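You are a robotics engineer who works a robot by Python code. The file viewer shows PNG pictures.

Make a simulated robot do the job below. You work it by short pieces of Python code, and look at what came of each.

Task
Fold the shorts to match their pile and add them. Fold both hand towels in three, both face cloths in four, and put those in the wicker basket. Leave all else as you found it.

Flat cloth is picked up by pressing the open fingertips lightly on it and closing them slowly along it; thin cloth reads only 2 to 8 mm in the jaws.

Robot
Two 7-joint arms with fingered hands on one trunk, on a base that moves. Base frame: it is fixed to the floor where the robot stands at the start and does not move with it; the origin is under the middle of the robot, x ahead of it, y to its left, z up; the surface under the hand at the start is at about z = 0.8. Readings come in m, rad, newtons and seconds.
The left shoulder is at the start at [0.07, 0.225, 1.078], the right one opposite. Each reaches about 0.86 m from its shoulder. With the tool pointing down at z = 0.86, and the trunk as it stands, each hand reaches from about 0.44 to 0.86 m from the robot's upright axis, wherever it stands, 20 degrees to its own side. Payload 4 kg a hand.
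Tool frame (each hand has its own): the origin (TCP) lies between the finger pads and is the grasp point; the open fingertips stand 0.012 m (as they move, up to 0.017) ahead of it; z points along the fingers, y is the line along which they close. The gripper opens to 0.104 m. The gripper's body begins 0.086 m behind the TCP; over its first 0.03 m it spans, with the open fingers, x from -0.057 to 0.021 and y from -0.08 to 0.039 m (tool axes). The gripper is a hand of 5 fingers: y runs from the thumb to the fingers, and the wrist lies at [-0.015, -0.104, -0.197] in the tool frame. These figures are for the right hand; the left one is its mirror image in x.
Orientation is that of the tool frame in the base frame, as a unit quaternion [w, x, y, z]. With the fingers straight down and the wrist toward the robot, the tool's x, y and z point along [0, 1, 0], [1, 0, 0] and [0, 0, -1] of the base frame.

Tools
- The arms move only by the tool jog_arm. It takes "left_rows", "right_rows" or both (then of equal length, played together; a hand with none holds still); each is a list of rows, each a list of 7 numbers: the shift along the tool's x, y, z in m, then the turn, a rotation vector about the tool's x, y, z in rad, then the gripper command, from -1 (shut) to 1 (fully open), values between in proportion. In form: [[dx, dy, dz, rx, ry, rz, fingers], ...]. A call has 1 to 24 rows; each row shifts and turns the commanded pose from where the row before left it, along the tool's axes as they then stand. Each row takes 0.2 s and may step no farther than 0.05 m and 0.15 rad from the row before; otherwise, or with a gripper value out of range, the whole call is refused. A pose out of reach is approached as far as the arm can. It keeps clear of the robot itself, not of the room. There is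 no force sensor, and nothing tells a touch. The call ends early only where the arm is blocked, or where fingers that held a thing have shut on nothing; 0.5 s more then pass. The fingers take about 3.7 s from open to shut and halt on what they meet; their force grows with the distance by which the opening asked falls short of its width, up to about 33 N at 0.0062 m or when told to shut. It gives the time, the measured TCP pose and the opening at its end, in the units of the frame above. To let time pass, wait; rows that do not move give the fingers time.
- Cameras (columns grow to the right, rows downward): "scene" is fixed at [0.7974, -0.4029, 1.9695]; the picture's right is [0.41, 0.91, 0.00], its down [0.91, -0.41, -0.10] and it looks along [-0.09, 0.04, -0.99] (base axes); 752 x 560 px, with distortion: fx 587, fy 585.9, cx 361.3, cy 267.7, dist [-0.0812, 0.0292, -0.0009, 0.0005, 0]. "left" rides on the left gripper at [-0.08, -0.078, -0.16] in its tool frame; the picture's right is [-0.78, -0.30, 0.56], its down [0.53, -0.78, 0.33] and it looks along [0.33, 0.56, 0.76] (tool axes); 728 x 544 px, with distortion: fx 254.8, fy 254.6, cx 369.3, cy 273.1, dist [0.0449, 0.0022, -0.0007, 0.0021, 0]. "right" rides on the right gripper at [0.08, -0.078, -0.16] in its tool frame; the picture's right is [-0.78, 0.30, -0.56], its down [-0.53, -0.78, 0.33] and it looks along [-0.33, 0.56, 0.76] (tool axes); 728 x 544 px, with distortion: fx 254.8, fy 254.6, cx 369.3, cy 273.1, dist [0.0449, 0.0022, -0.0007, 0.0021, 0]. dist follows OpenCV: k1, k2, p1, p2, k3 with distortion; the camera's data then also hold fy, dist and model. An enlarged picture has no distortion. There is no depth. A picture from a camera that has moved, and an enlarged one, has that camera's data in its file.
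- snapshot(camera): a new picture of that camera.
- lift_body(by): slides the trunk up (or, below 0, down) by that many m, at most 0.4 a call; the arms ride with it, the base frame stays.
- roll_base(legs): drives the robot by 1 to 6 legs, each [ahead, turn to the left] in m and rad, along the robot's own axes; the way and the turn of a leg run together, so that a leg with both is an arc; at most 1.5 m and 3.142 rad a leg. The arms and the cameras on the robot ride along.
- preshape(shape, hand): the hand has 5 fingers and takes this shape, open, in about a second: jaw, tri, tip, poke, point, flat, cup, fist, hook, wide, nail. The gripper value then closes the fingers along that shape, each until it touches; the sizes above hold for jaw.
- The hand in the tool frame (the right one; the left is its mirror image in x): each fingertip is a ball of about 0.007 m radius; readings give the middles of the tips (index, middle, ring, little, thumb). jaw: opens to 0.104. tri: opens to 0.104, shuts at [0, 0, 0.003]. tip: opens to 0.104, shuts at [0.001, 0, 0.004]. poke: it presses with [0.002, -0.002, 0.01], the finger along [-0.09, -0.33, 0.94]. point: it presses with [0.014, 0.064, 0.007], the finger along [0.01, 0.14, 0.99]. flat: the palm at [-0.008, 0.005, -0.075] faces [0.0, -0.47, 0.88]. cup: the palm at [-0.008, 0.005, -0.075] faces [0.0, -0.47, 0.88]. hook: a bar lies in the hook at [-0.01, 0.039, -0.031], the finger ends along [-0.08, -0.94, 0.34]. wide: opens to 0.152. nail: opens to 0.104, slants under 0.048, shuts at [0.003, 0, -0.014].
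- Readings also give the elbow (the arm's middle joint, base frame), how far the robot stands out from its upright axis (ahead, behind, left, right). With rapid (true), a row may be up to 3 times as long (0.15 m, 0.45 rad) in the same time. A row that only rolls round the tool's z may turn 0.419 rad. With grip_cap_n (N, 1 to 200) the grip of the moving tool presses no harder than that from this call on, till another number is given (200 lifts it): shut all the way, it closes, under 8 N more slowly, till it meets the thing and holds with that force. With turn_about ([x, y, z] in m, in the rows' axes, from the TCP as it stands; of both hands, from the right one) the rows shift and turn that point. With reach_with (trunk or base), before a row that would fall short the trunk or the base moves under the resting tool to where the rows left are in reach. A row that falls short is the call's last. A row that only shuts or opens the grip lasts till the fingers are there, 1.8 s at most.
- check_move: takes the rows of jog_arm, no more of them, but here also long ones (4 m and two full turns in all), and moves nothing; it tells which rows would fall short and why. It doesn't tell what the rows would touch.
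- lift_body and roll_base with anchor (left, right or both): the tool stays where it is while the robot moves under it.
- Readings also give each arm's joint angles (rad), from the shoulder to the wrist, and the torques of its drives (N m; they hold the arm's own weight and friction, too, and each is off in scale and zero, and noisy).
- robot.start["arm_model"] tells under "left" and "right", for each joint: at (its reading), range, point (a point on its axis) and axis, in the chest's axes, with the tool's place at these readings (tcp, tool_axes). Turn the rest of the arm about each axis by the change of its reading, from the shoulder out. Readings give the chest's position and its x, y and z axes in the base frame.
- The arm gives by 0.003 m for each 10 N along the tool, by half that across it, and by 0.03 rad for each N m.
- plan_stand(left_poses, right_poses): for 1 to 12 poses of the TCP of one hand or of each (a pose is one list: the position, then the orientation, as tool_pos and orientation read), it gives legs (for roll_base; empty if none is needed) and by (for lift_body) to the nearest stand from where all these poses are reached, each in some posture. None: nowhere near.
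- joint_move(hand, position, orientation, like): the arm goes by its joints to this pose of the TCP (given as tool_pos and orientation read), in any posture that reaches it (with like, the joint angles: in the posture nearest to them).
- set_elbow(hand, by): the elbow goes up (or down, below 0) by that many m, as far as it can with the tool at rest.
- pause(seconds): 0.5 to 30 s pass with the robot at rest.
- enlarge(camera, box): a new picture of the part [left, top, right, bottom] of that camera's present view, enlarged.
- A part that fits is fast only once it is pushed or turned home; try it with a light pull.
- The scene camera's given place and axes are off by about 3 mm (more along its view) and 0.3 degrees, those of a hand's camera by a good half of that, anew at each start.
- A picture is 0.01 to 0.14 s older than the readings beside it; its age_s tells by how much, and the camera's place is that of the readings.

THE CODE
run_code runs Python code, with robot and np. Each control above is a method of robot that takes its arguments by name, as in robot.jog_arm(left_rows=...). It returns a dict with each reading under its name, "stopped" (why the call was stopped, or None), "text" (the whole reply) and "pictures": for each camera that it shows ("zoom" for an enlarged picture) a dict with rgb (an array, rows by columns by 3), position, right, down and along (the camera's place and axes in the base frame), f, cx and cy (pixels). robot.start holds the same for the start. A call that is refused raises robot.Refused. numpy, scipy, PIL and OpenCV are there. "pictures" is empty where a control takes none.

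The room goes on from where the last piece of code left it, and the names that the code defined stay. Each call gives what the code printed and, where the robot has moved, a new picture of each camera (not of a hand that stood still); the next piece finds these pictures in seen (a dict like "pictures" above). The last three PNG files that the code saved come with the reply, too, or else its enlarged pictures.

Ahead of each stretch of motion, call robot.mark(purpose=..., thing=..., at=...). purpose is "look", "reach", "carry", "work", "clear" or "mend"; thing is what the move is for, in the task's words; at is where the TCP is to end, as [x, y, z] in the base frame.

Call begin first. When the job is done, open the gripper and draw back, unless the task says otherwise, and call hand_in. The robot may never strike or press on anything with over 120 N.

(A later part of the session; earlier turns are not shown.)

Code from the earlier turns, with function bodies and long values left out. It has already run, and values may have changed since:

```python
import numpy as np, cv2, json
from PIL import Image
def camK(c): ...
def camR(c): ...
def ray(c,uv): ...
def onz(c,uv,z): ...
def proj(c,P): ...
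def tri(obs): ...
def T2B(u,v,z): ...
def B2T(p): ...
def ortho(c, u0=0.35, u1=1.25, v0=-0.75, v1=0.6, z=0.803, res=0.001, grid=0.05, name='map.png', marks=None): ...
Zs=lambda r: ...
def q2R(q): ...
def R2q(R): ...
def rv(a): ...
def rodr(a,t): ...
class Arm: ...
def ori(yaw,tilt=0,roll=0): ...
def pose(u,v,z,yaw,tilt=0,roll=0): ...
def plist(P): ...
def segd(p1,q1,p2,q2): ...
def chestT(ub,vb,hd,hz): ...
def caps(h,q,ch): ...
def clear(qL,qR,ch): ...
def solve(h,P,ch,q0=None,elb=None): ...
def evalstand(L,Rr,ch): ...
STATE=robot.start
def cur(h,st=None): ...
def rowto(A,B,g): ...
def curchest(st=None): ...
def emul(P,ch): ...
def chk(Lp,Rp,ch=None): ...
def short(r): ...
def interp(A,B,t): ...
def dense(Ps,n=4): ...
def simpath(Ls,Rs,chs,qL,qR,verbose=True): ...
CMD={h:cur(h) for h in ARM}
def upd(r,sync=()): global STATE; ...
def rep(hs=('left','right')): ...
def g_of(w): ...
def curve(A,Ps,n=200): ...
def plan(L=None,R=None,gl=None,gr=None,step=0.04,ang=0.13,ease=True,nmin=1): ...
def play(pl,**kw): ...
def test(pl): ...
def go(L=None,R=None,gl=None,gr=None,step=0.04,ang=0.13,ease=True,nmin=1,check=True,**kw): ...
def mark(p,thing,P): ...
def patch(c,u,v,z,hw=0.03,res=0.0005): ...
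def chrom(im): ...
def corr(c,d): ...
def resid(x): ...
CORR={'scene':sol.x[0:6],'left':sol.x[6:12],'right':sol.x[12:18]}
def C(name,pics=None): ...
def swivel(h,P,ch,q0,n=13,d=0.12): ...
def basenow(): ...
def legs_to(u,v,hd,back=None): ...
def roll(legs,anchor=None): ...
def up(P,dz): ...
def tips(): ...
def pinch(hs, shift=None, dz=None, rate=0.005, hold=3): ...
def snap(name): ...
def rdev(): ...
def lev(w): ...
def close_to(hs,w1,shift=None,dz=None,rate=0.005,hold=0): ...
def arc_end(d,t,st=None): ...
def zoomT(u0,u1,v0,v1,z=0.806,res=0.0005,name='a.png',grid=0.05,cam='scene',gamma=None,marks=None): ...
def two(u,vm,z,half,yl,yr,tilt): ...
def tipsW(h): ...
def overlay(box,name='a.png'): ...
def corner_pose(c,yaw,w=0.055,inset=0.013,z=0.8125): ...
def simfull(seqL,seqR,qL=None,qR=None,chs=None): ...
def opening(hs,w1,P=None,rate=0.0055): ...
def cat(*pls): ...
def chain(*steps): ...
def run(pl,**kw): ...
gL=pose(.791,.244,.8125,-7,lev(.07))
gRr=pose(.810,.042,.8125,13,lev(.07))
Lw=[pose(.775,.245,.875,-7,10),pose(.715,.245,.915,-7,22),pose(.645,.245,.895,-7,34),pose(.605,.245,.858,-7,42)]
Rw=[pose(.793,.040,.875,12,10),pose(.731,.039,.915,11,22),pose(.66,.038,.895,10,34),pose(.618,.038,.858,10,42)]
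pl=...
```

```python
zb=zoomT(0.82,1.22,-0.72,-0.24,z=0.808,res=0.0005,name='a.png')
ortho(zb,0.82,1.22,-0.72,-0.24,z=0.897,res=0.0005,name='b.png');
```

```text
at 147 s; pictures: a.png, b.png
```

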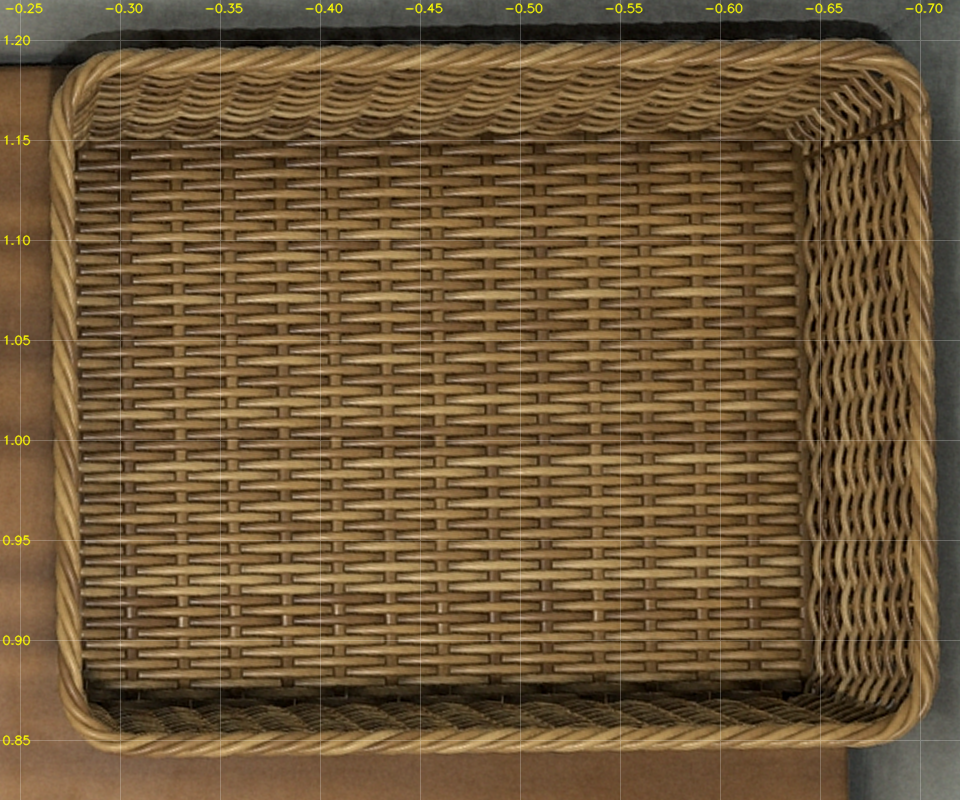

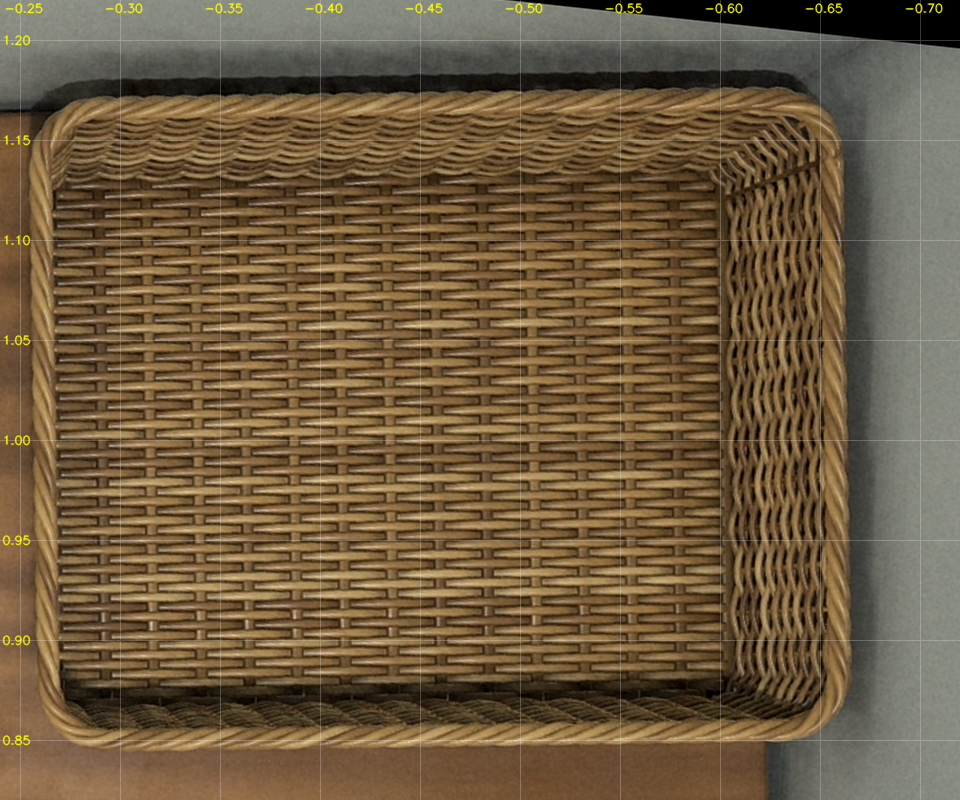

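```python
gL=pose(.610,.233,.8195,-9,lev(.088));gRr=pose(.617,.037,.8195,11,lev(.088))
mark('reach','teal hand towel',gL)
r=go(L=[pose(.585,.236,.885,-8,7),up(gL,0.025),gL],R=[pose(.592,.037,.885,11,7),up(gRr,0.025),gRr],gl=[g_of(0.075),g_of(0.088),g_of(0.088)],gr=[g_of(0.075),g_of(0.088),g_of(0.088)],step=[0.012,0.012,0.007]);rep();rdev();tips()
```

```text
left T [0.6103 0.2328 0.8223] dev [ 0.3 -0.2  2.8] 0.008 w 0.0876 elb [0.23 0.38 0.93] q [ 0.4   0.79 -0.39  1.91  0.72 -1.25  0.3 ]
right T [0.6175 0.0366 0.822 ] dev [ 0.5 -0.4  2.5] 0.005 w 0.0892 elb [ 0.44 -0.29  0.94] q [ 0.89  0.08 -1.17  1.62  0.26 -1.57  1.09]
base [ 0.09  -0.086] 5.0 chest 1.141 t 150.1
left rot dev [-0.0068  0.0022 -0.0022] tip z [0.8194 0.8189 0.8234 0.8387 0.8173]
right rot dev [-0.0051  0.0016  0.0003] tip z [0.8191 0.8193 0.8237 0.8387 0.8178]
left [[-0.0061, 0.049, 0.0042], [0.0104, 0.0506, 0.0048], [0.0276, 0.0483, 0.0003], [0.0005, -0.0507, 0.0036]] [6.72, 5.17, 4.67, 3.51, 0.02, 0.2, -0.06]
right [[0.0062, 0.0511, 0.0042], [-0.0108, 0.0508, 0.004], [-0.027, 0.051, -0.0004], [-0.0011, -0.0531, 0.0028]] [8.78, -2.06, 3.24, 5.72, -0.39, 0.23, -0.1]
at 150 s; pictures: scene, right, left
```

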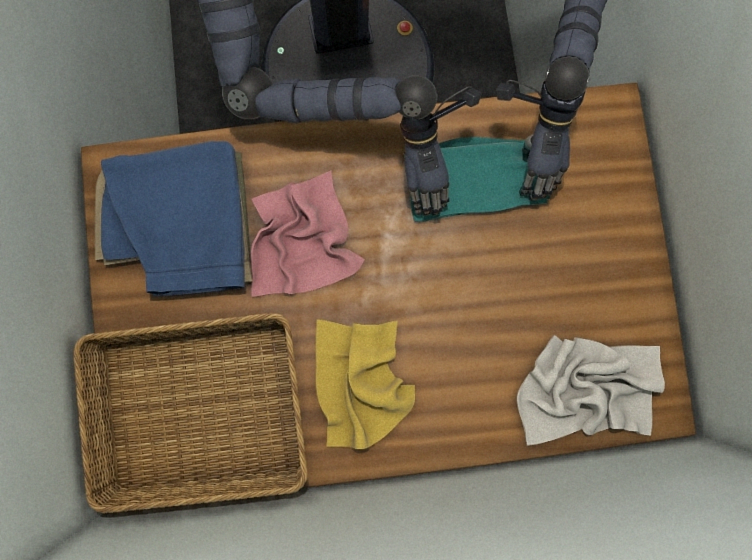

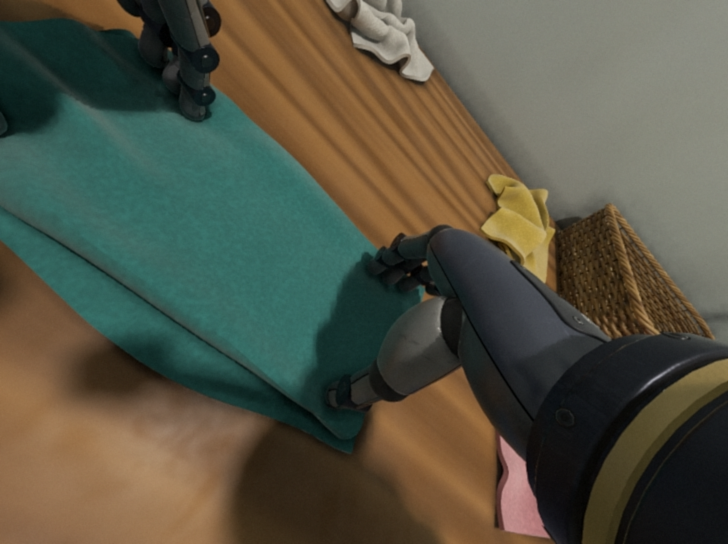

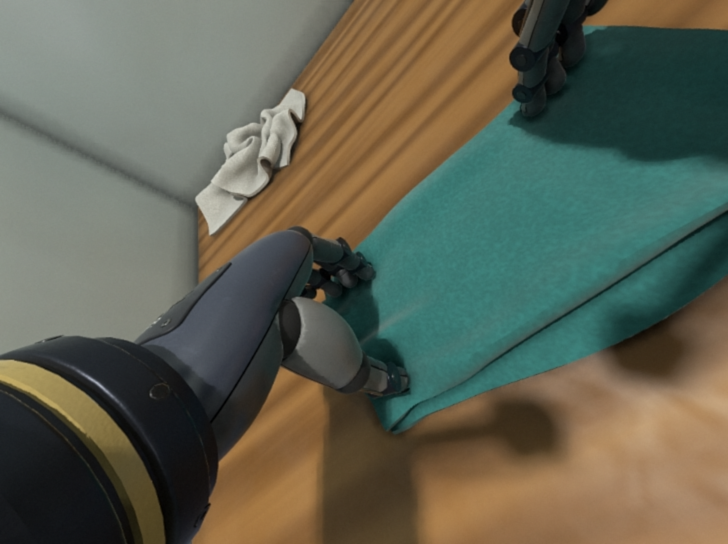

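```python
mark('carry','teal hand towel',pose(.968,-.362,.83,-9,2))
r=close_to(['left','right'],0.0,dz={'left':-0.0005,'right':-0.0005},hold=3);rep();tips()
r=go(L=[pose(.612,.236,.87,-9,5)],R=[pose(.619,.034,.87,11,5)],step=0.012);rep()
robot.enlarge(camera='left',box=[290,60,728,460]);robot.enlarge(camera='right',box=[0,40,440,460]);
```

```text
left T [0.6095 0.2308 0.821 ] dev [-0.5 -2.2  2. ] 0.006 w 0.0147 elb [0.22 0.38 0.93] q [ 0.35  0.8  -0.37  1.94  0.7  -1.19  0.31]
right T [0.617  0.0375 0.8226] dev [-0.   0.5  3.6] 0.005 w 0.0113 elb [ 0.44 -0.3   0.94] q [ 0.89  0.1  -1.2   1.66  0.22 -1.56  1.13]
base [ 0.09  -0.086] 5.0 chest 1.14 t 155.2
left [[-0.0017, 0.0176, 0.0042], [0.0113, 0.0161, 0.0039], [0.0263, 0.011, 0.0014], [-0.0019, -0.0045, -0.0018]] [6.89, 7.16, 6.38, 2.41, -0.63, 0.04, -0.2]
right [[0.0021, 0.0157, 0.0042], [-0.0106, 0.015, 0.0033], [-0.0277, 0.0103, 0.0006], [0.001, -0.0043, -0.0001]] [7.56, -0.42, 2.75, 3.73, -0.56, -0.88, -0.16]
left T [0.6121 0.2346 0.8687] dev [ 0.1 -1.4 -1.3] 0.003 w 0.0097 elb [0.23 0.39 0.94] q [ 0.44  0.83 -0.34  1.99  0.77 -1.3   0.32]
right T [0.6187 0.0348 0.8696] dev [-0.3  0.8 -0.4] 0.007 w 0.0103 elb [ 0.45 -0.29  0.95] q [ 0.94  0.09 -1.15  1.72  0.26 -1.65  1.09]
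base [ 0.09  -0.086] 5.0 chest 1.14 t 156.8
at 158 s; pictures: scene, right, left, 233_zoom.png, 234_zoom.png
```

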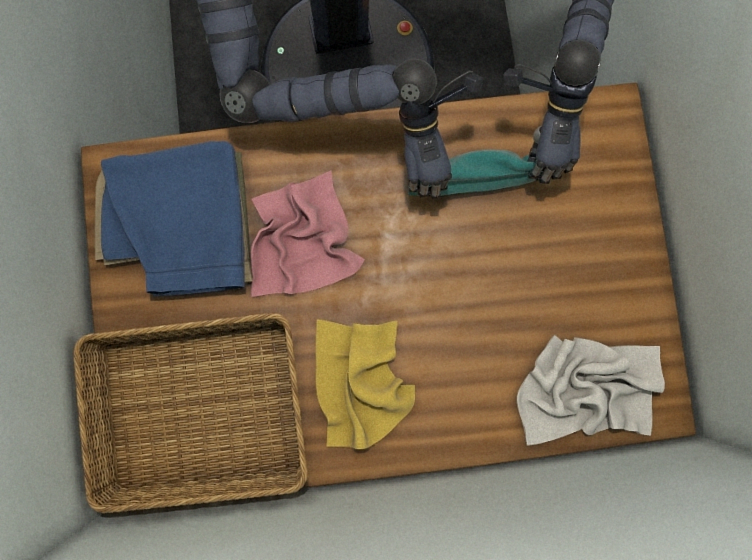

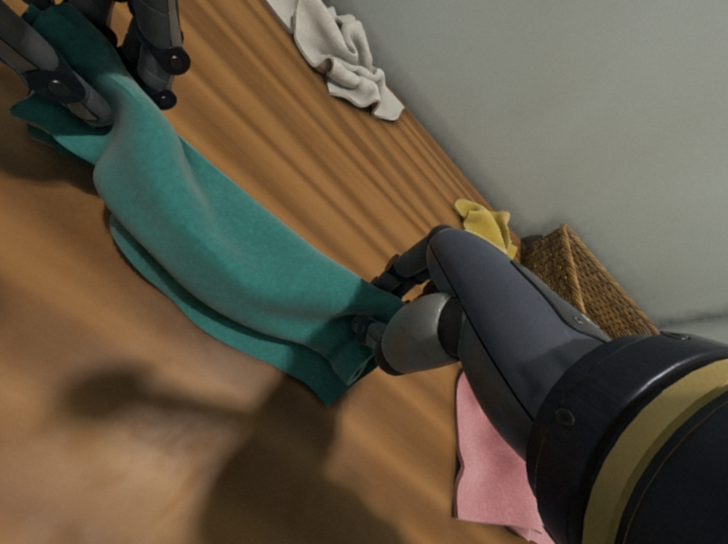

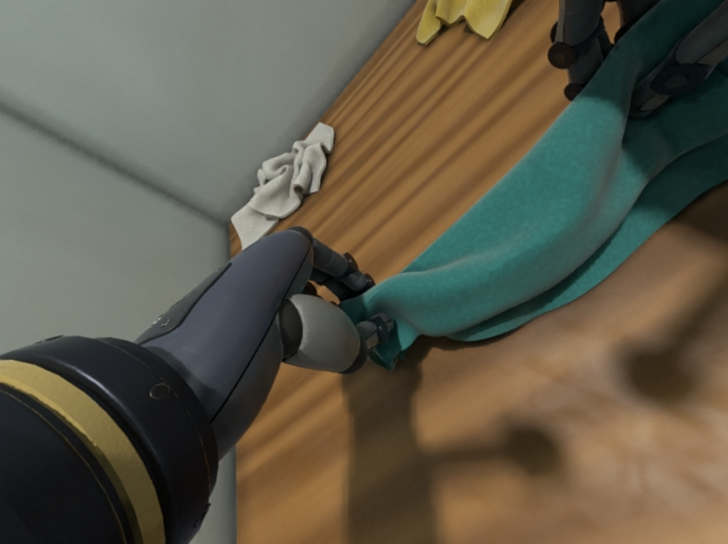

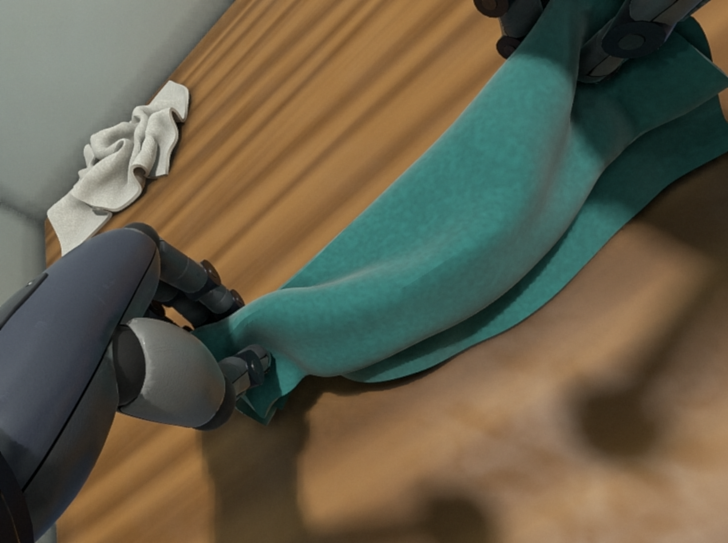

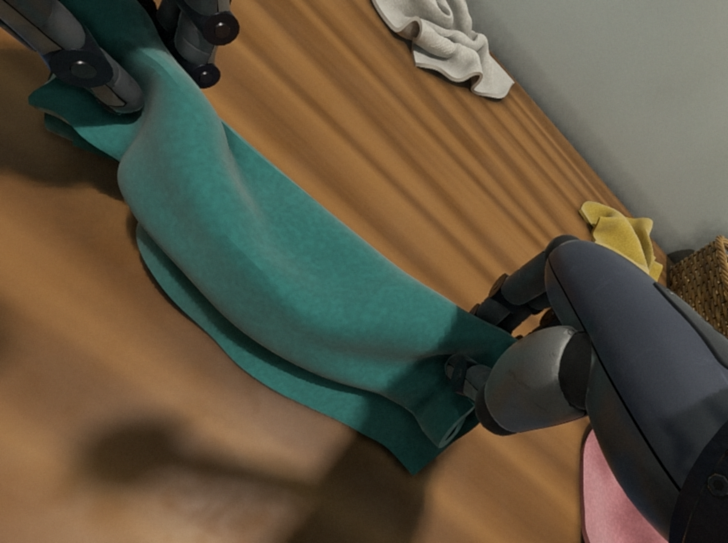

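```python
r=go(L=[pose(.625,.236,.915,-9,6)],R=[pose(.632,.032,.915,11,6)],step=0.012);rep()
robot.enlarge(camera='left',box=[290,60,728,460]);robot.enlarge(camera='right',box=[0,40,440,460]);
```

```text
left T [0.6246 0.2357 0.9135] dev [-0.4 -0.3 -1.5] 0.005 w 0.008 elb [0.26 0.39 0.95] q [ 0.56  0.82 -0.34  1.98  0.82 -1.38  0.32]
right T [0.6312 0.0327 0.9144] dev [-0.8  0.7 -0.6] 0.004 w 0.0085 elb [ 0.47 -0.29  0.98] q [ 1.03  0.08 -1.09  1.72  0.32 -1.71  1.06]
base [ 0.09  -0.086] 5.0 chest 1.139 t 159.6
at 160 s; pictures: scene, right, left, 238_zoom.png, 239_zoom.png
```

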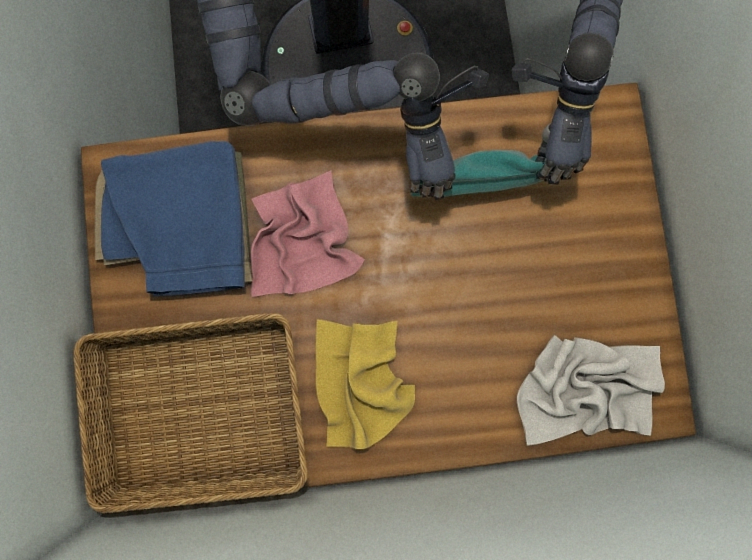

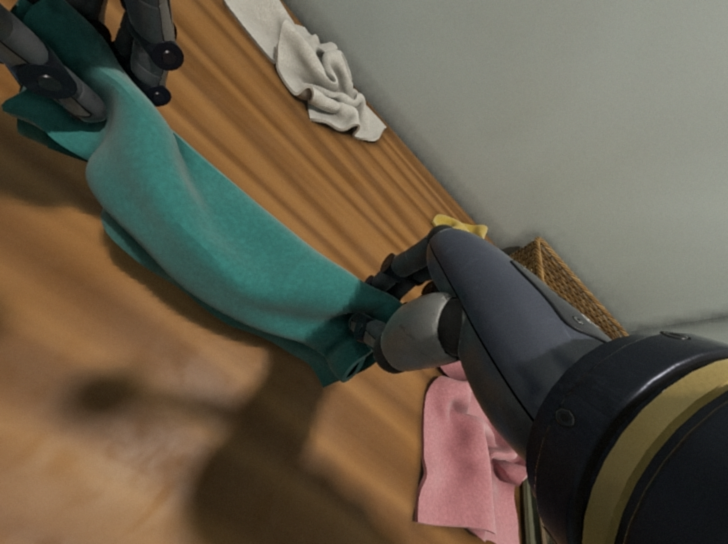

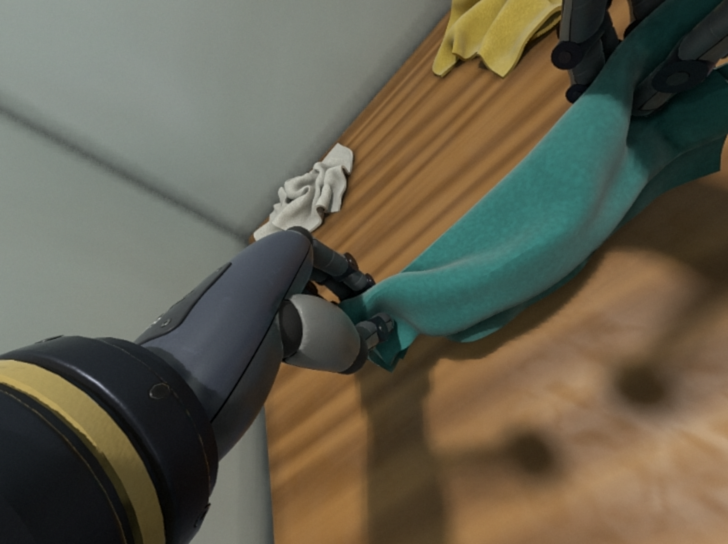

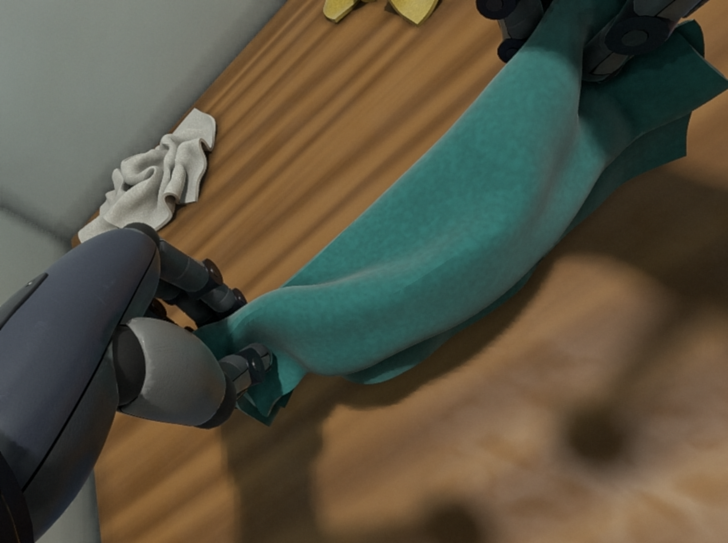

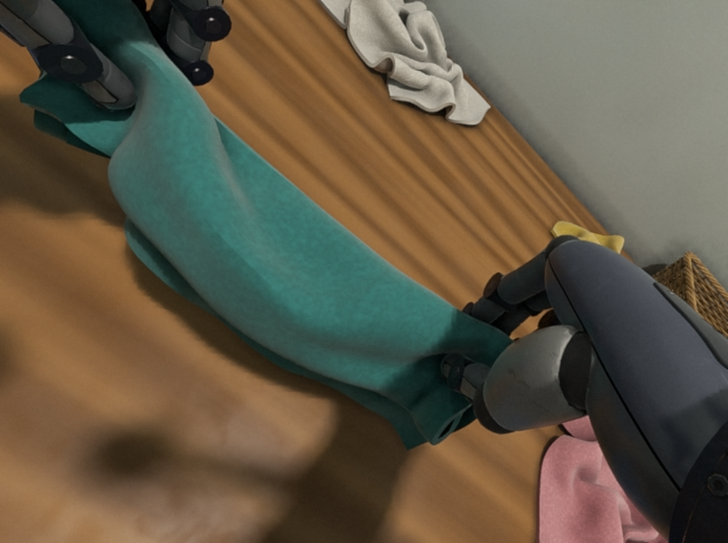

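```python
def simroll(legs,n=6):
    st=basenow();c0,C0=curchest();pts={k:C0.T@(np.array(STATE[k])-c0) for k in('left_tool_pos','right_tool_pos','left_elbow','right_elbow')}
    mn={k:[9,-9,-9] for k in pts}
    for d,t in legs:
        for f in np.linspace(0,1,n+1)[1:]:
            s=arc_end(d*f,t*f,st);c,Cc=chestT(*s,c0[2])
            for k,p in pts.items():
                q=B2T(c+Cc@p);mn[k]=[min(mn[k][0],q[1]),max(mn[k][1],q[1]),max(mn[k][2],q[0])]
        st=arc_end(d,t,st)
    print('end',np.round(st,3),{k:np.round(v,2).tolist() for k,v in mn.items()});return st
r=go(L=[pose(.665,.21,.995,-9,14)],R=[pose(.668,.006,.995,11,14)],step=0.025);rep()
lg=[[0.0,-1.10],[0.228,0.80]]
st=simroll(lg)
chB=chestT(*st,1.139);chB2=chestT(*st,1.10)
seq=[two(.94,-.46,.995,.102,-12,6,12),two(.945,-.46,.885,.102,-12,6,4),two(.968,-.46,.83,.102,-12,6,2)]
for c in (chB,chB2): print(short(chk([s[0] for s in seq],[s[1] for s in seq],c)))
simfull([emul(CMD['left'],curchest())][:0]+[s[0] for s in seq],[s[1] for s in seq],chs=[curchest()]+[chB]*3);
```

```text
left T [0.6653 0.2101 0.9943] dev [ 0.3  0.1 -0.7] 0.004 w 0.0078 elb [0.31 0.37 0.97] q [ 0.76  0.73 -0.37  1.95  0.78 -1.43  0.35]
right T [0.6678 0.0062 0.9957] dev [-0.2  0.2  0.7] 0.004 w 0.0055 elb [ 0.49 -0.31  1.01] q [ 1.14  0.14 -1.02  1.77  0.34 -1.71  1.  ]
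base [ 0.09  -0.086] 5.0 chest 1.139 t 161.7
end [  0.272  -0.214 -12.167] {'left_tool_pos': [-0.46, 0.1, 0.91], 'right_tool_pos': [-0.56, -0.1, 0.85], 'left_elbow': [-0.07, 0.33, 0.63], 'right_elbow': [-0.59, -0.38, 0.58]}
every row is in reach
left fingertips at the last pose, as n
every row is in reach
left fingertips at the last pose, as n
0 err 0.0 arm/wall/body [0.04 0.09 0.25] eL [0.31 0.37 0.97] eR [ 0.48 -0.31  1.01] [ 0.8  0.7 -0.4  1.9  0.8 -1.4  0.3] [ 1.1  0.1 -1.   1.8  0.3 -1.7  1. ]
1 err 0.0 arm/wall/body [ 0.03 -0.02  0.25] eL [ 0.69 -0.07  1.01] eR [ 0.52 -0.66  1.04] [ 1.1  0.  -0.8  1.4  0.2 -1.6  0.8] [ 1.2  0.6 -0.8  1.3  0.9 -1.2  0.2]
2 err 0.0 arm/wall/body [ 0.02 -0.02  0.24] eL [ 0.67 -0.07  0.98] eR [ 0.53 -0.64  1.01] [ 1.   0.  -0.8  1.2  0.2 -1.4  0.8] [ 1.1  0.5 -0.8  1.2  0.9 -1.1  0.1]
3 err 0.0 arm/wall/body [0.02 0.01 0.23] eL [ 0.66 -0.09  0.98] eR [ 0.55 -0.61  1.01] [ 1.  -0.  -0.8  1.   0.3 -1.3  0.7] [ 1.1  0.4 -0.9  0.9  0.9 -1.   0. ]
at 162 s; pictures: scene, right, left
```

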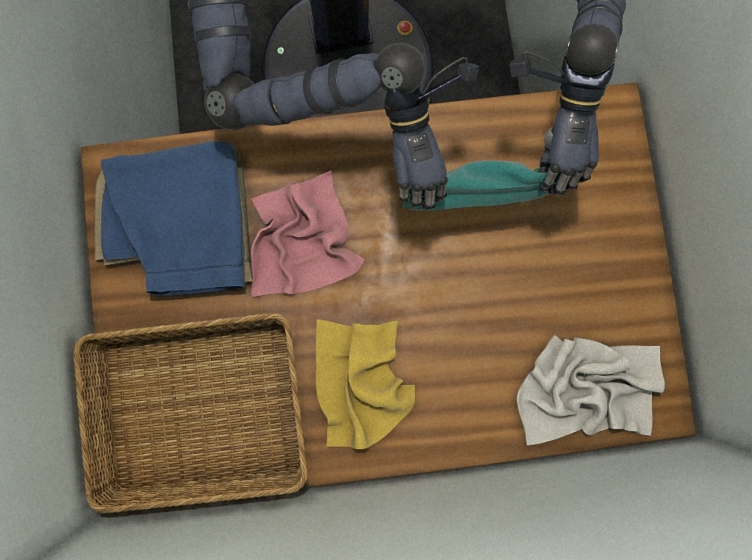

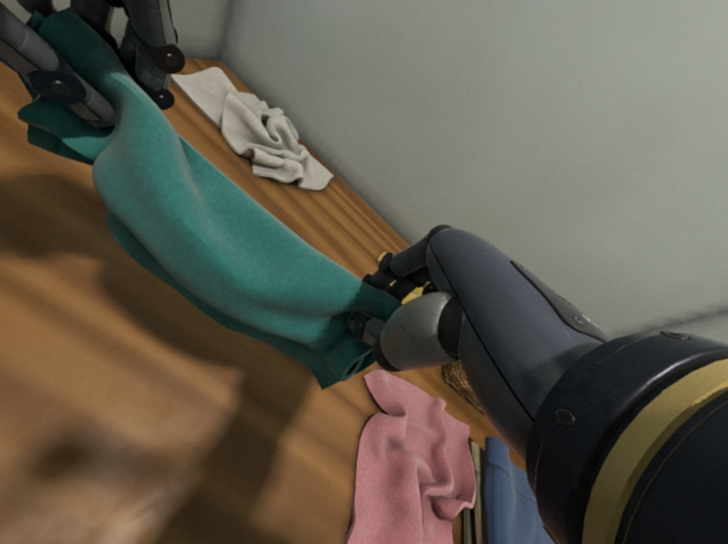

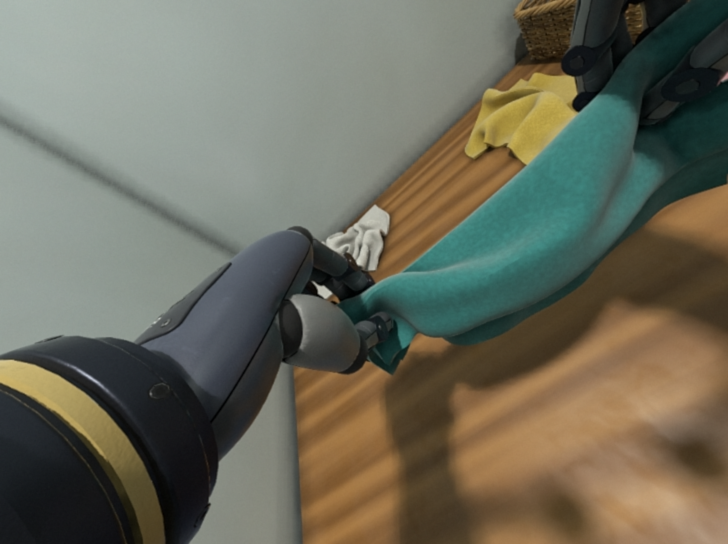

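```python
def arc_legs(u,v,hd,back=False):
    u0,v0,h0=basenow(); D=np.hypot(u-u0,v-v0); a=np.degrees(np.arctan2(v-v0,u-u0))
    w=lambda x:(x+180)%360-180
    if back: a=w(a+180)
    t=np.radians(2*w(hd-a)); d=D if abs(t)<1e-6 else D*(t/2)/np.sin(t/2)
    return [[0.0,float(np.radians(w(hd-np.degrees(t)-h0)))],[float(-d if back else d),float(t)]]
def ride(P,ch):
    c,Cc=ch;c0,C0=curchest(); return (c+Cc@(C0.T@(P[0]-c0)),Cc@C0.T@P[1])
lg=arc_legs(0.265,-0.187,-14);print(lg);st=simroll(lg);chB=chestT(*st,1.139)
seq=[two(.945,-.30,.995,.102,-18,0,8),two(.958,-.455,.985,.102,-12,3,4),two(.948,-.455,.885,.102,-12,4,3),two(.968,-.455,.83,.102,-12,4,2)]
Ls=[ride(CMD['left'],chB)]+[s[0] for s in seq];Rs=[ride(CMD['right'],chB)]+[s[1] for s in seq]
print(short(chk(Ls,Rs,chB)))
simpath(Ls,Rs,[chB]*5,np.array(STATE['left_joint angles']),np.array(STATE['right_joint angles']));
```

```text
[[0.0, -0.8908653726445757], [0.20438510645027258, 0.5588693535024016]]
end [  0.265  -0.187 -14.   ] {'left_tool_pos': [-0.35, 0.12, 0.91], 'right_tool_pos': [-0.48, -0.08, 0.84], 'left_elbow': [0.03, 0.34, 0.62], 'right_elbow': [-0.56, -0.36, 0.57]}
every row is in reach
left fingertips at the last pose, as n
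0 err 0.0 arm/wall/body [0.04 0.12 0.25] eL [0.62 0.18 0.97] eR [ 0.57 -0.52  1.01] [ 0.8  0.7 -0.4  1.9  0.8 -1.4  0.3] [ 1.1  0.1 -1.   1.8  0.3 -1.7  1. ]
1 err 0.0 arm/wall/body [0.03 0.08 0.27] eL [0.68 0.06 0.99] eR [ 0.57 -0.56  1.05] [ 1.   0.4 -0.6  1.6  0.5 -1.6  0.5] [ 1.3  0.2 -0.9  1.3  0.6 -1.3  0.5]
2 err 0.0 arm/wall/body [0.02 0.04 0.26] eL [ 0.69 -0.08  1.04] eR [ 0.55 -0.6   1.07] [ 1.2 -0.  -0.8  1.1  0.3 -1.5  0.7] [ 1.3  0.4 -0.8  1.   0.9 -1.2  0.1]
3 err 0.0 arm/wall/body [0.02 0.04 0.24] eL [ 0.67 -0.07  0.99] eR [ 0.53 -0.6   1.02] [ 1.1  0.  -0.8  1.1  0.3 -1.4  0.8] [ 1.1  0.4 -0.8  1.   0.9 -1.1  0.1]
4 err 0.0 arm/wall/body [0.02 0.05 0.23] eL [ 0.66 -0.08  0.99] eR [ 0.55 -0.57  1.02] [ 1.  -0.  -0.8  0.9  0.3 -1.2  0.7] [ 1.1  0.3 -0.8  0.7  0.9 -1.  -0.1]
at 162 s; pictures: scene
```

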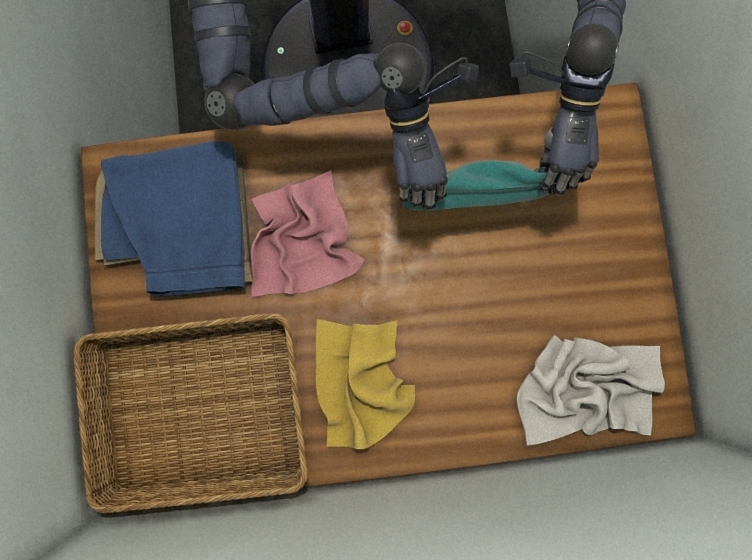

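```python
r=roll(lg)
if not r['stopped']:
    seq=[two(.945,-.30,.995,.102,-18,0,8),two(.958,-.455,.975,.102,-12,3,4)]
    simfull([s[0] for s in seq],[s[1] for s in seq])
    r=go(L=[s[0] for s in seq],R=[s[1] for s in seq],step=0.03);rep()
```

```text
left T [ 0.9062 -0.1072  0.9955] dev [0. 0. 0.] 0.0 w 0.0055 elb [0.63 0.17 0.97] q [ 0.76  0.73 -0.37  1.95  0.78 -1.44  0.35]
right T [ 0.8397 -0.3003  0.9957] dev [0. 0. 0.] 0.0 w 0.0051 elb [ 0.56 -0.53  1.01] q [ 1.14  0.14 -1.02  1.77  0.34 -1.7   1.  ]
base [ 0.27 -0.19] -15.0 chest 1.139 t 166.8
0 err 0.0 arm/wall/body [0.04 0.11 0.25] eL [0.63 0.17 0.97] eR [ 0.56 -0.53  1.01] [ 0.8  0.7 -0.4  2.   0.8 -1.4  0.4] [ 1.1  0.1 -1.   1.8  0.3 -1.7  1. ]
1 err 0.0 arm/wall/body [0.03 0.08 0.27] eL [0.69 0.06 0.99] eR [ 0.57 -0.56  1.05] [ 1.   0.4 -0.6  1.7  0.5 -1.6  0.5] [ 1.3  0.2 -0.9  1.3  0.6 -1.3  0.5]
2 err 0.0 arm/wall/body [0.02 0.04 0.26] eL [ 0.7  -0.08  1.03] eR [ 0.55 -0.6   1.07] [ 1.2  0.  -0.8  1.2  0.3 -1.5  0.7] [ 1.3  0.4 -0.8  1.   0.9 -1.2  0.1]
left T [ 0.9582 -0.3538  0.9748] dev [ 0.2 -0.8 -0.2] 0.007 w 0.0046 elb [ 0.69 -0.08  1.03] q [ 1.19  0.01 -0.75  1.16  0.3  -1.53  0.7 ]
right T [ 0.9586 -0.5571  0.9746] dev [ 0.6 -0.1 -0.4] 0.005 w 0.0046 elb [ 0.55 -0.6   1.06] q [ 1.29  0.34 -0.78  0.96  0.86 -1.22  0.07]
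base [ 0.27 -0.19] -15.0 chest 1.14 t 169.7
at 170 s; pictures: scene, right, left
```

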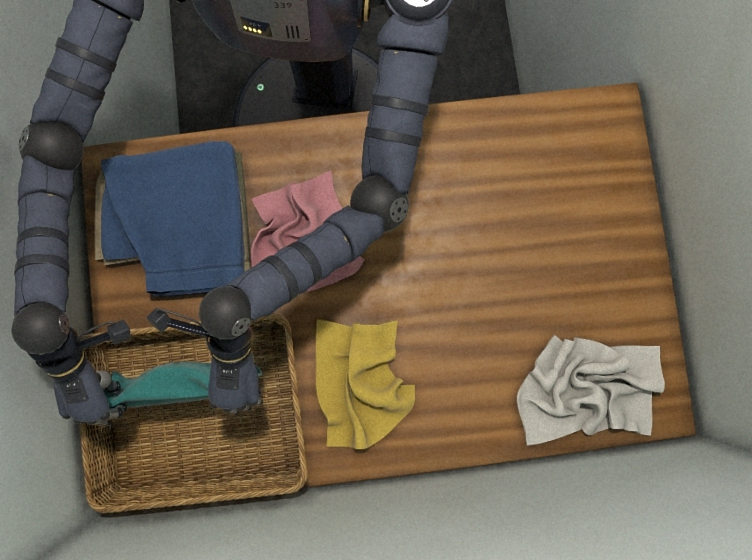

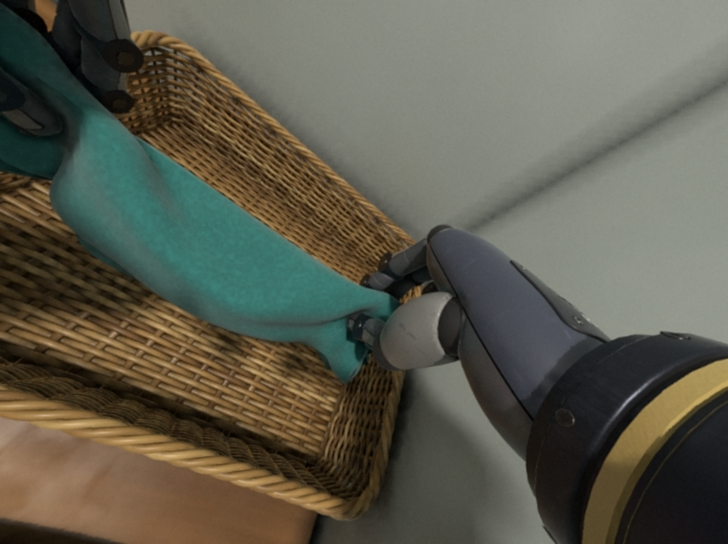

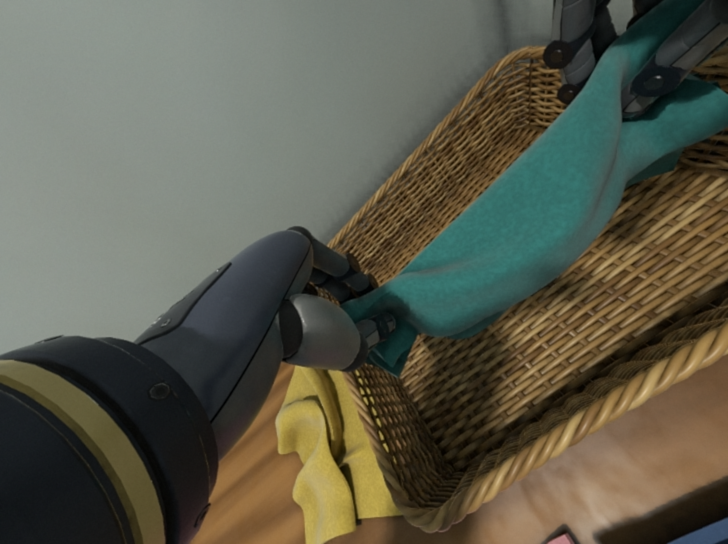

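```python
def zg(cam,box,name,g=0.7):
    r=robot.enlarge(camera=cam,box=box);Image.fromarray(np.clip((Zs(r)['rgb']/255.)**g*255,0,255).astype(np.uint8)).save(name);return corr(Zs(r),CORR[cam])
za=zg('left',[330,60,728,400],'a.png');zb_=zg('right',[0,60,420,400],'b.png');zc_=zg('scene',[70,330,280,450],'c.png')
```

```text
at 170 s; pictures: a.png, b.png, c.png
```

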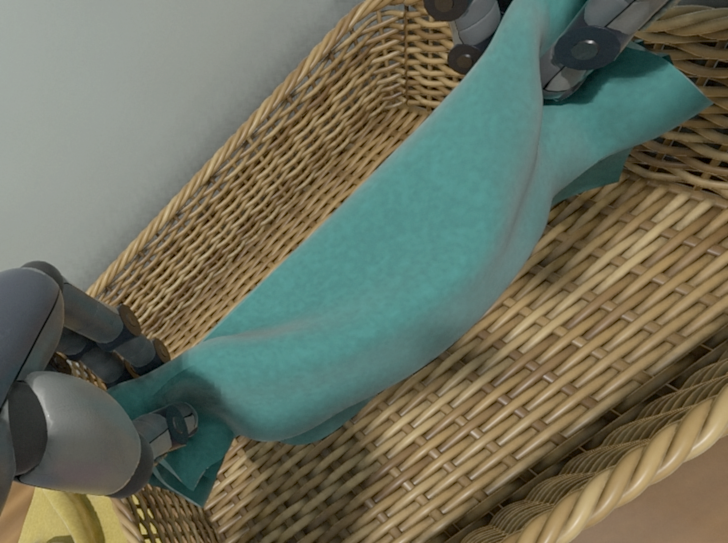

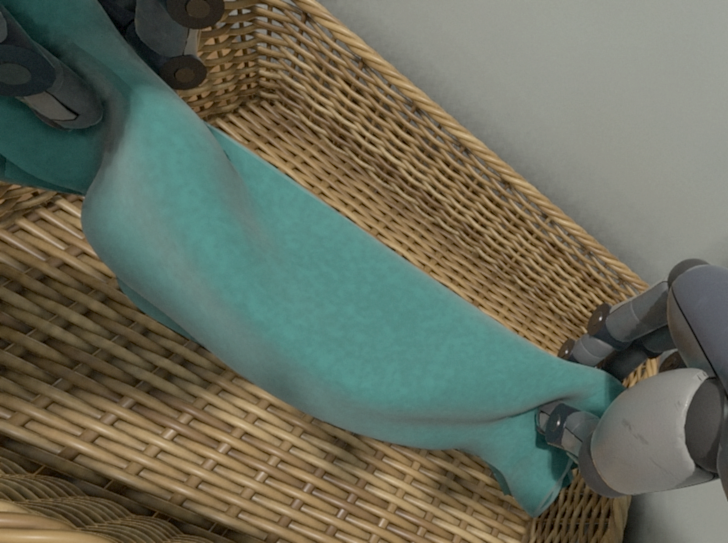

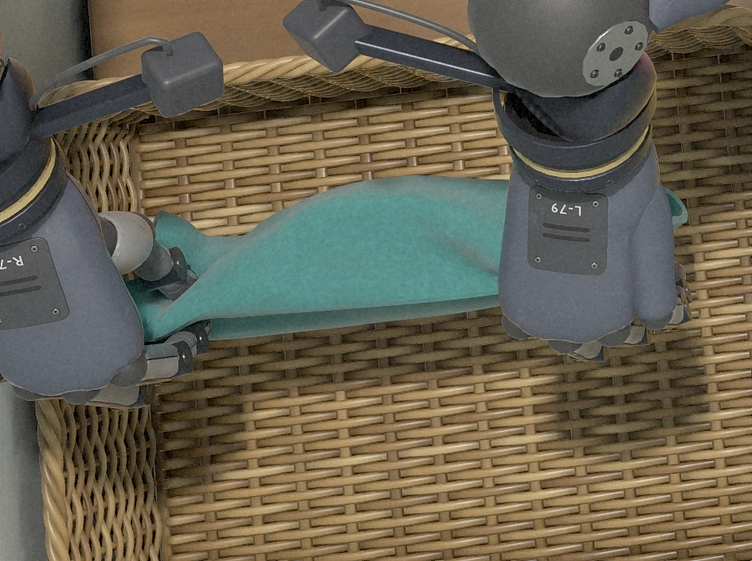

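```python
p,e=tri([(za,(619,181)),(zb_,(510,497))]);print(B2T(p),e)
p,e=tri([(za,(712,102)),(zb_,(540,514))]);print(B2T(p),e)
seq=[two(.948,-.455,.93,.102,-12,3,3),two(.945,-.455,.882,.102,-12,3,2),two(.968,-.455,.856,.102,-12,4,2),two(.982,-.455,.836,.102,-12,4,2)]
r=go(L=[s[0] for s in seq],R=[s[1] for s in seq],step=[0.02,0.02,0.01,0.008]);rep();rdev()
za=zg('left',[330,60,728,400],'a.png');zb_=zg('right',[0,60,420,400],'b.png');zc_=zg('scene',[70,330,280,450],'c.png')
```

```text
[ 0.94338877 -0.58721973  0.87934486] [0.0007, 0.0007]
[ 0.92044026 -0.57387789  0.94995557] [0.0016, 0.0016]
left T [ 0.981  -0.354   0.8395] dev [-1.  -1.   3.5] 0.011 w 0.0046 elb [ 0.67 -0.08  0.99] q [ 1.05 -0.01 -0.8   0.92  0.25 -1.22  0.71]
right T [ 0.9819 -0.5566  0.8399] dev [-0.1  0.4  3.9] 0.004 w 0.0046 elb [ 0.56 -0.55  1.04] q [ 1.2   0.18 -0.78  0.56  0.87 -0.93 -0.14]
base [ 0.27 -0.19] -15.0 chest 1.14 t 173.3
left rot dev [-0.0087 -0.0044  0.0053] tip z [0.8333 0.8347 0.8379 0.8521 0.8384]
right rot dev [-0.0023 -0.001  -0.0025] tip z [0.8361 0.8366 0.84   0.8524 0.8389]
at 173 s; pictures: scene, right, left, a.png, b.png, c.png
```

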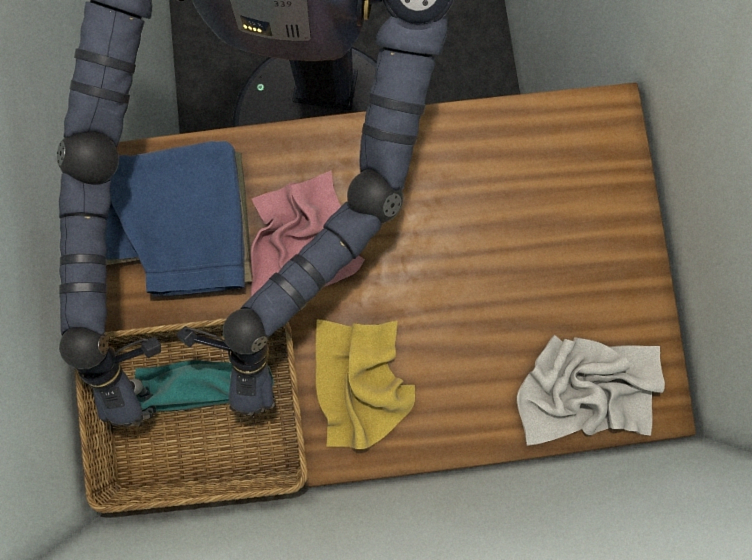

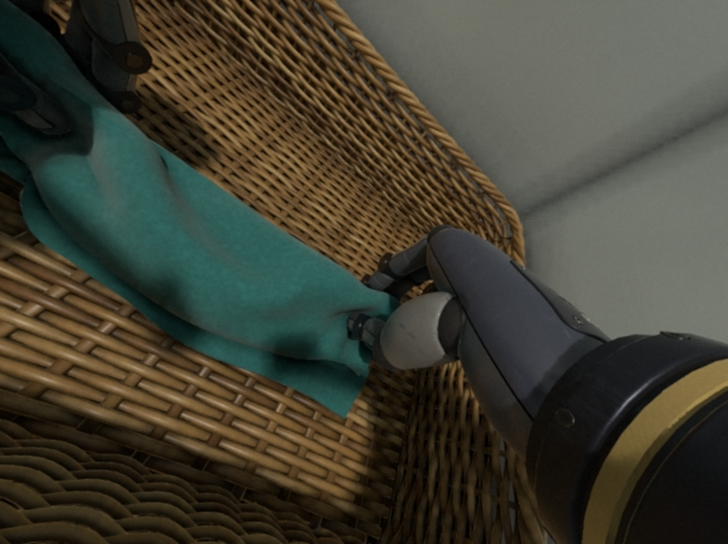

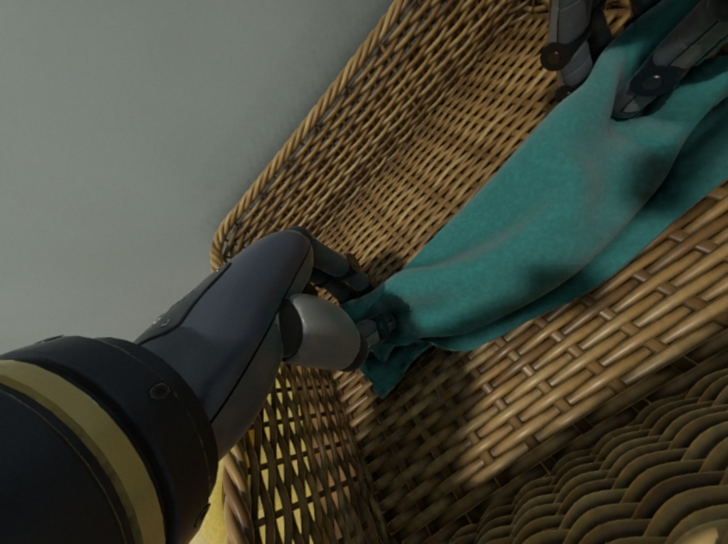

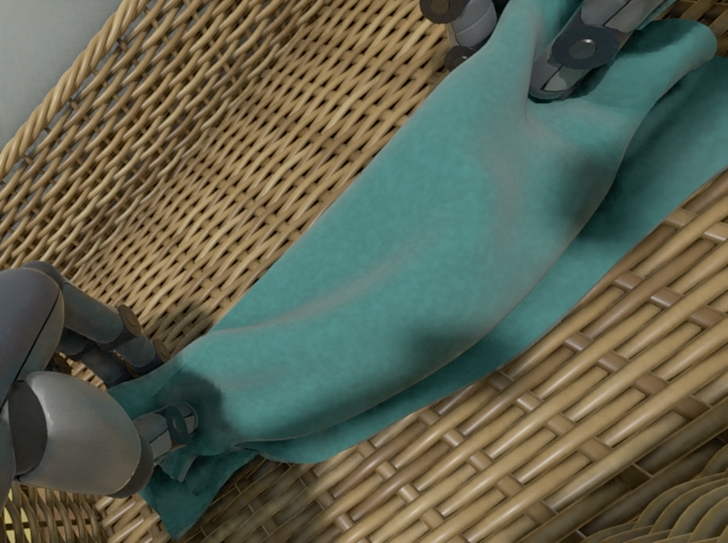

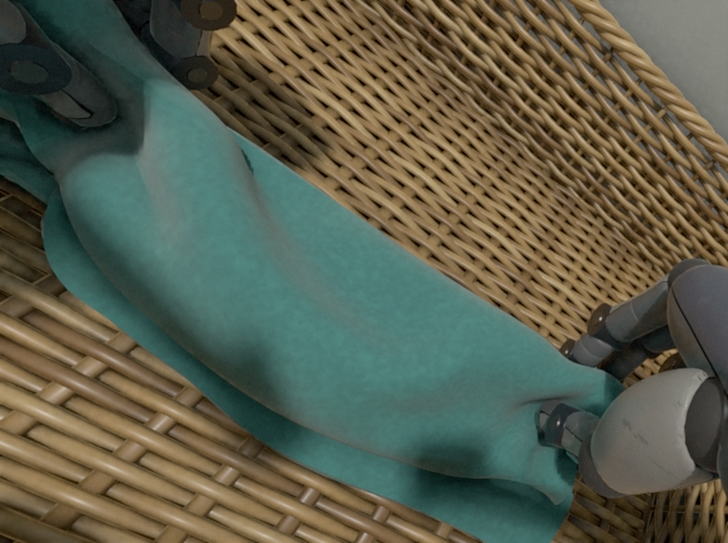

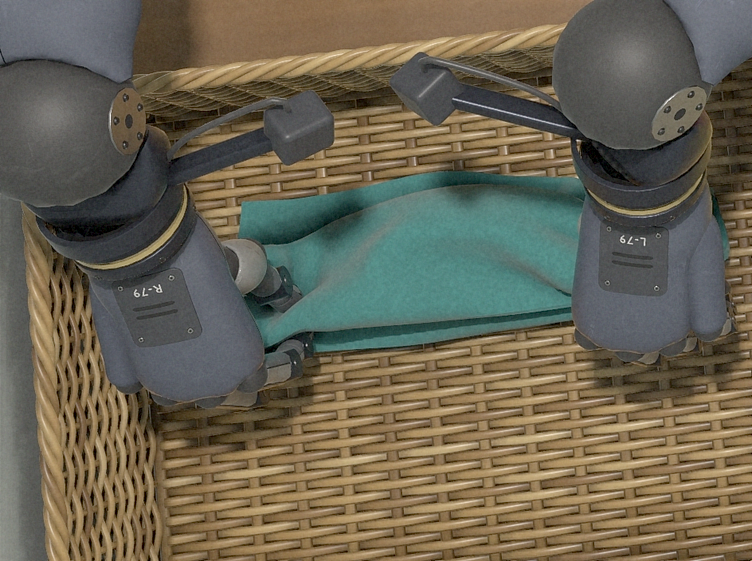

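```python
p,e=tri([(C('right'),(346,417)),(zc_,(241,202))]);print(B2T(p),e)
mark('clear','teal hand towel',pose(.96,-.353,.93,-12,3))
s1_=two(.982,-.455,.8365,.102,-12,4,1)
r=play(opening(['left','right'],0.09,{'left':s1_[0],'right':s1_[1]}));rep();rdev()
s=two(.965,-.45,.93,.104,-12,4,3)
r=go(L=[up(CMD['left'],0.03),s[0]],R=[up(CMD['right'],0.03),s[1]],step=0.02);rep()
za=zg('left',[330,60,728,460],'a.png');zb_=zg('right',[0,60,420,460],'b.png');zc_=zg('scene',[70,330,280,450],'c.png')
```

```text
[ 0.92398285 -0.58190452  0.8165153 ] [0.0003, 0.0003]
left T [ 0.9811 -0.3529  0.8363] dev [-0.9  0.1 -0.2] 0.004 w 0.092 elb [ 0.67 -0.09  0.99] q [ 1.06 -0.02 -0.8   0.89  0.26 -1.23  0.7 ]
right T [ 0.9819 -0.5569  0.8367] dev [-0.1  0.1  0.2] 0.001 w 0.0904 elb [ 0.57 -0.55  1.04] q [ 1.22  0.17 -0.78  0.52  0.87 -0.93 -0.16]
base [ 0.27 -0.19] -15.0 chest 1.14 t 176.7
left rot dev [-0.0012 -0.0038 -0.0018] tip z [0.8328 0.8338 0.8371 0.8524 0.8319]
right rot dev [ 0.0003 -0.0007  0.0003] tip z [0.8333 0.8338 0.837  0.8534 0.8335]
left T [ 0.9654 -0.3464  0.9295] dev [ 0.4 -0.4 -0.5] 0.008 w 0.089 elb [ 0.69 -0.07  1.01] q [ 1.14  0.04 -0.78  1.12  0.31 -1.46  0.72]
right T [ 0.9656 -0.5549  0.93  ] dev [ 0.6 -0.9  0. ] 0.005 w 0.0902 elb [ 0.55 -0.59  1.05] q [ 1.25  0.31 -0.81  0.88  0.87 -1.14  0.03]
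base [ 0.27 -0.19] -15.0 chest 1.139 t 178.7
at 179 s; pictures: scene, right, left, a.png, b.png, c.png
```

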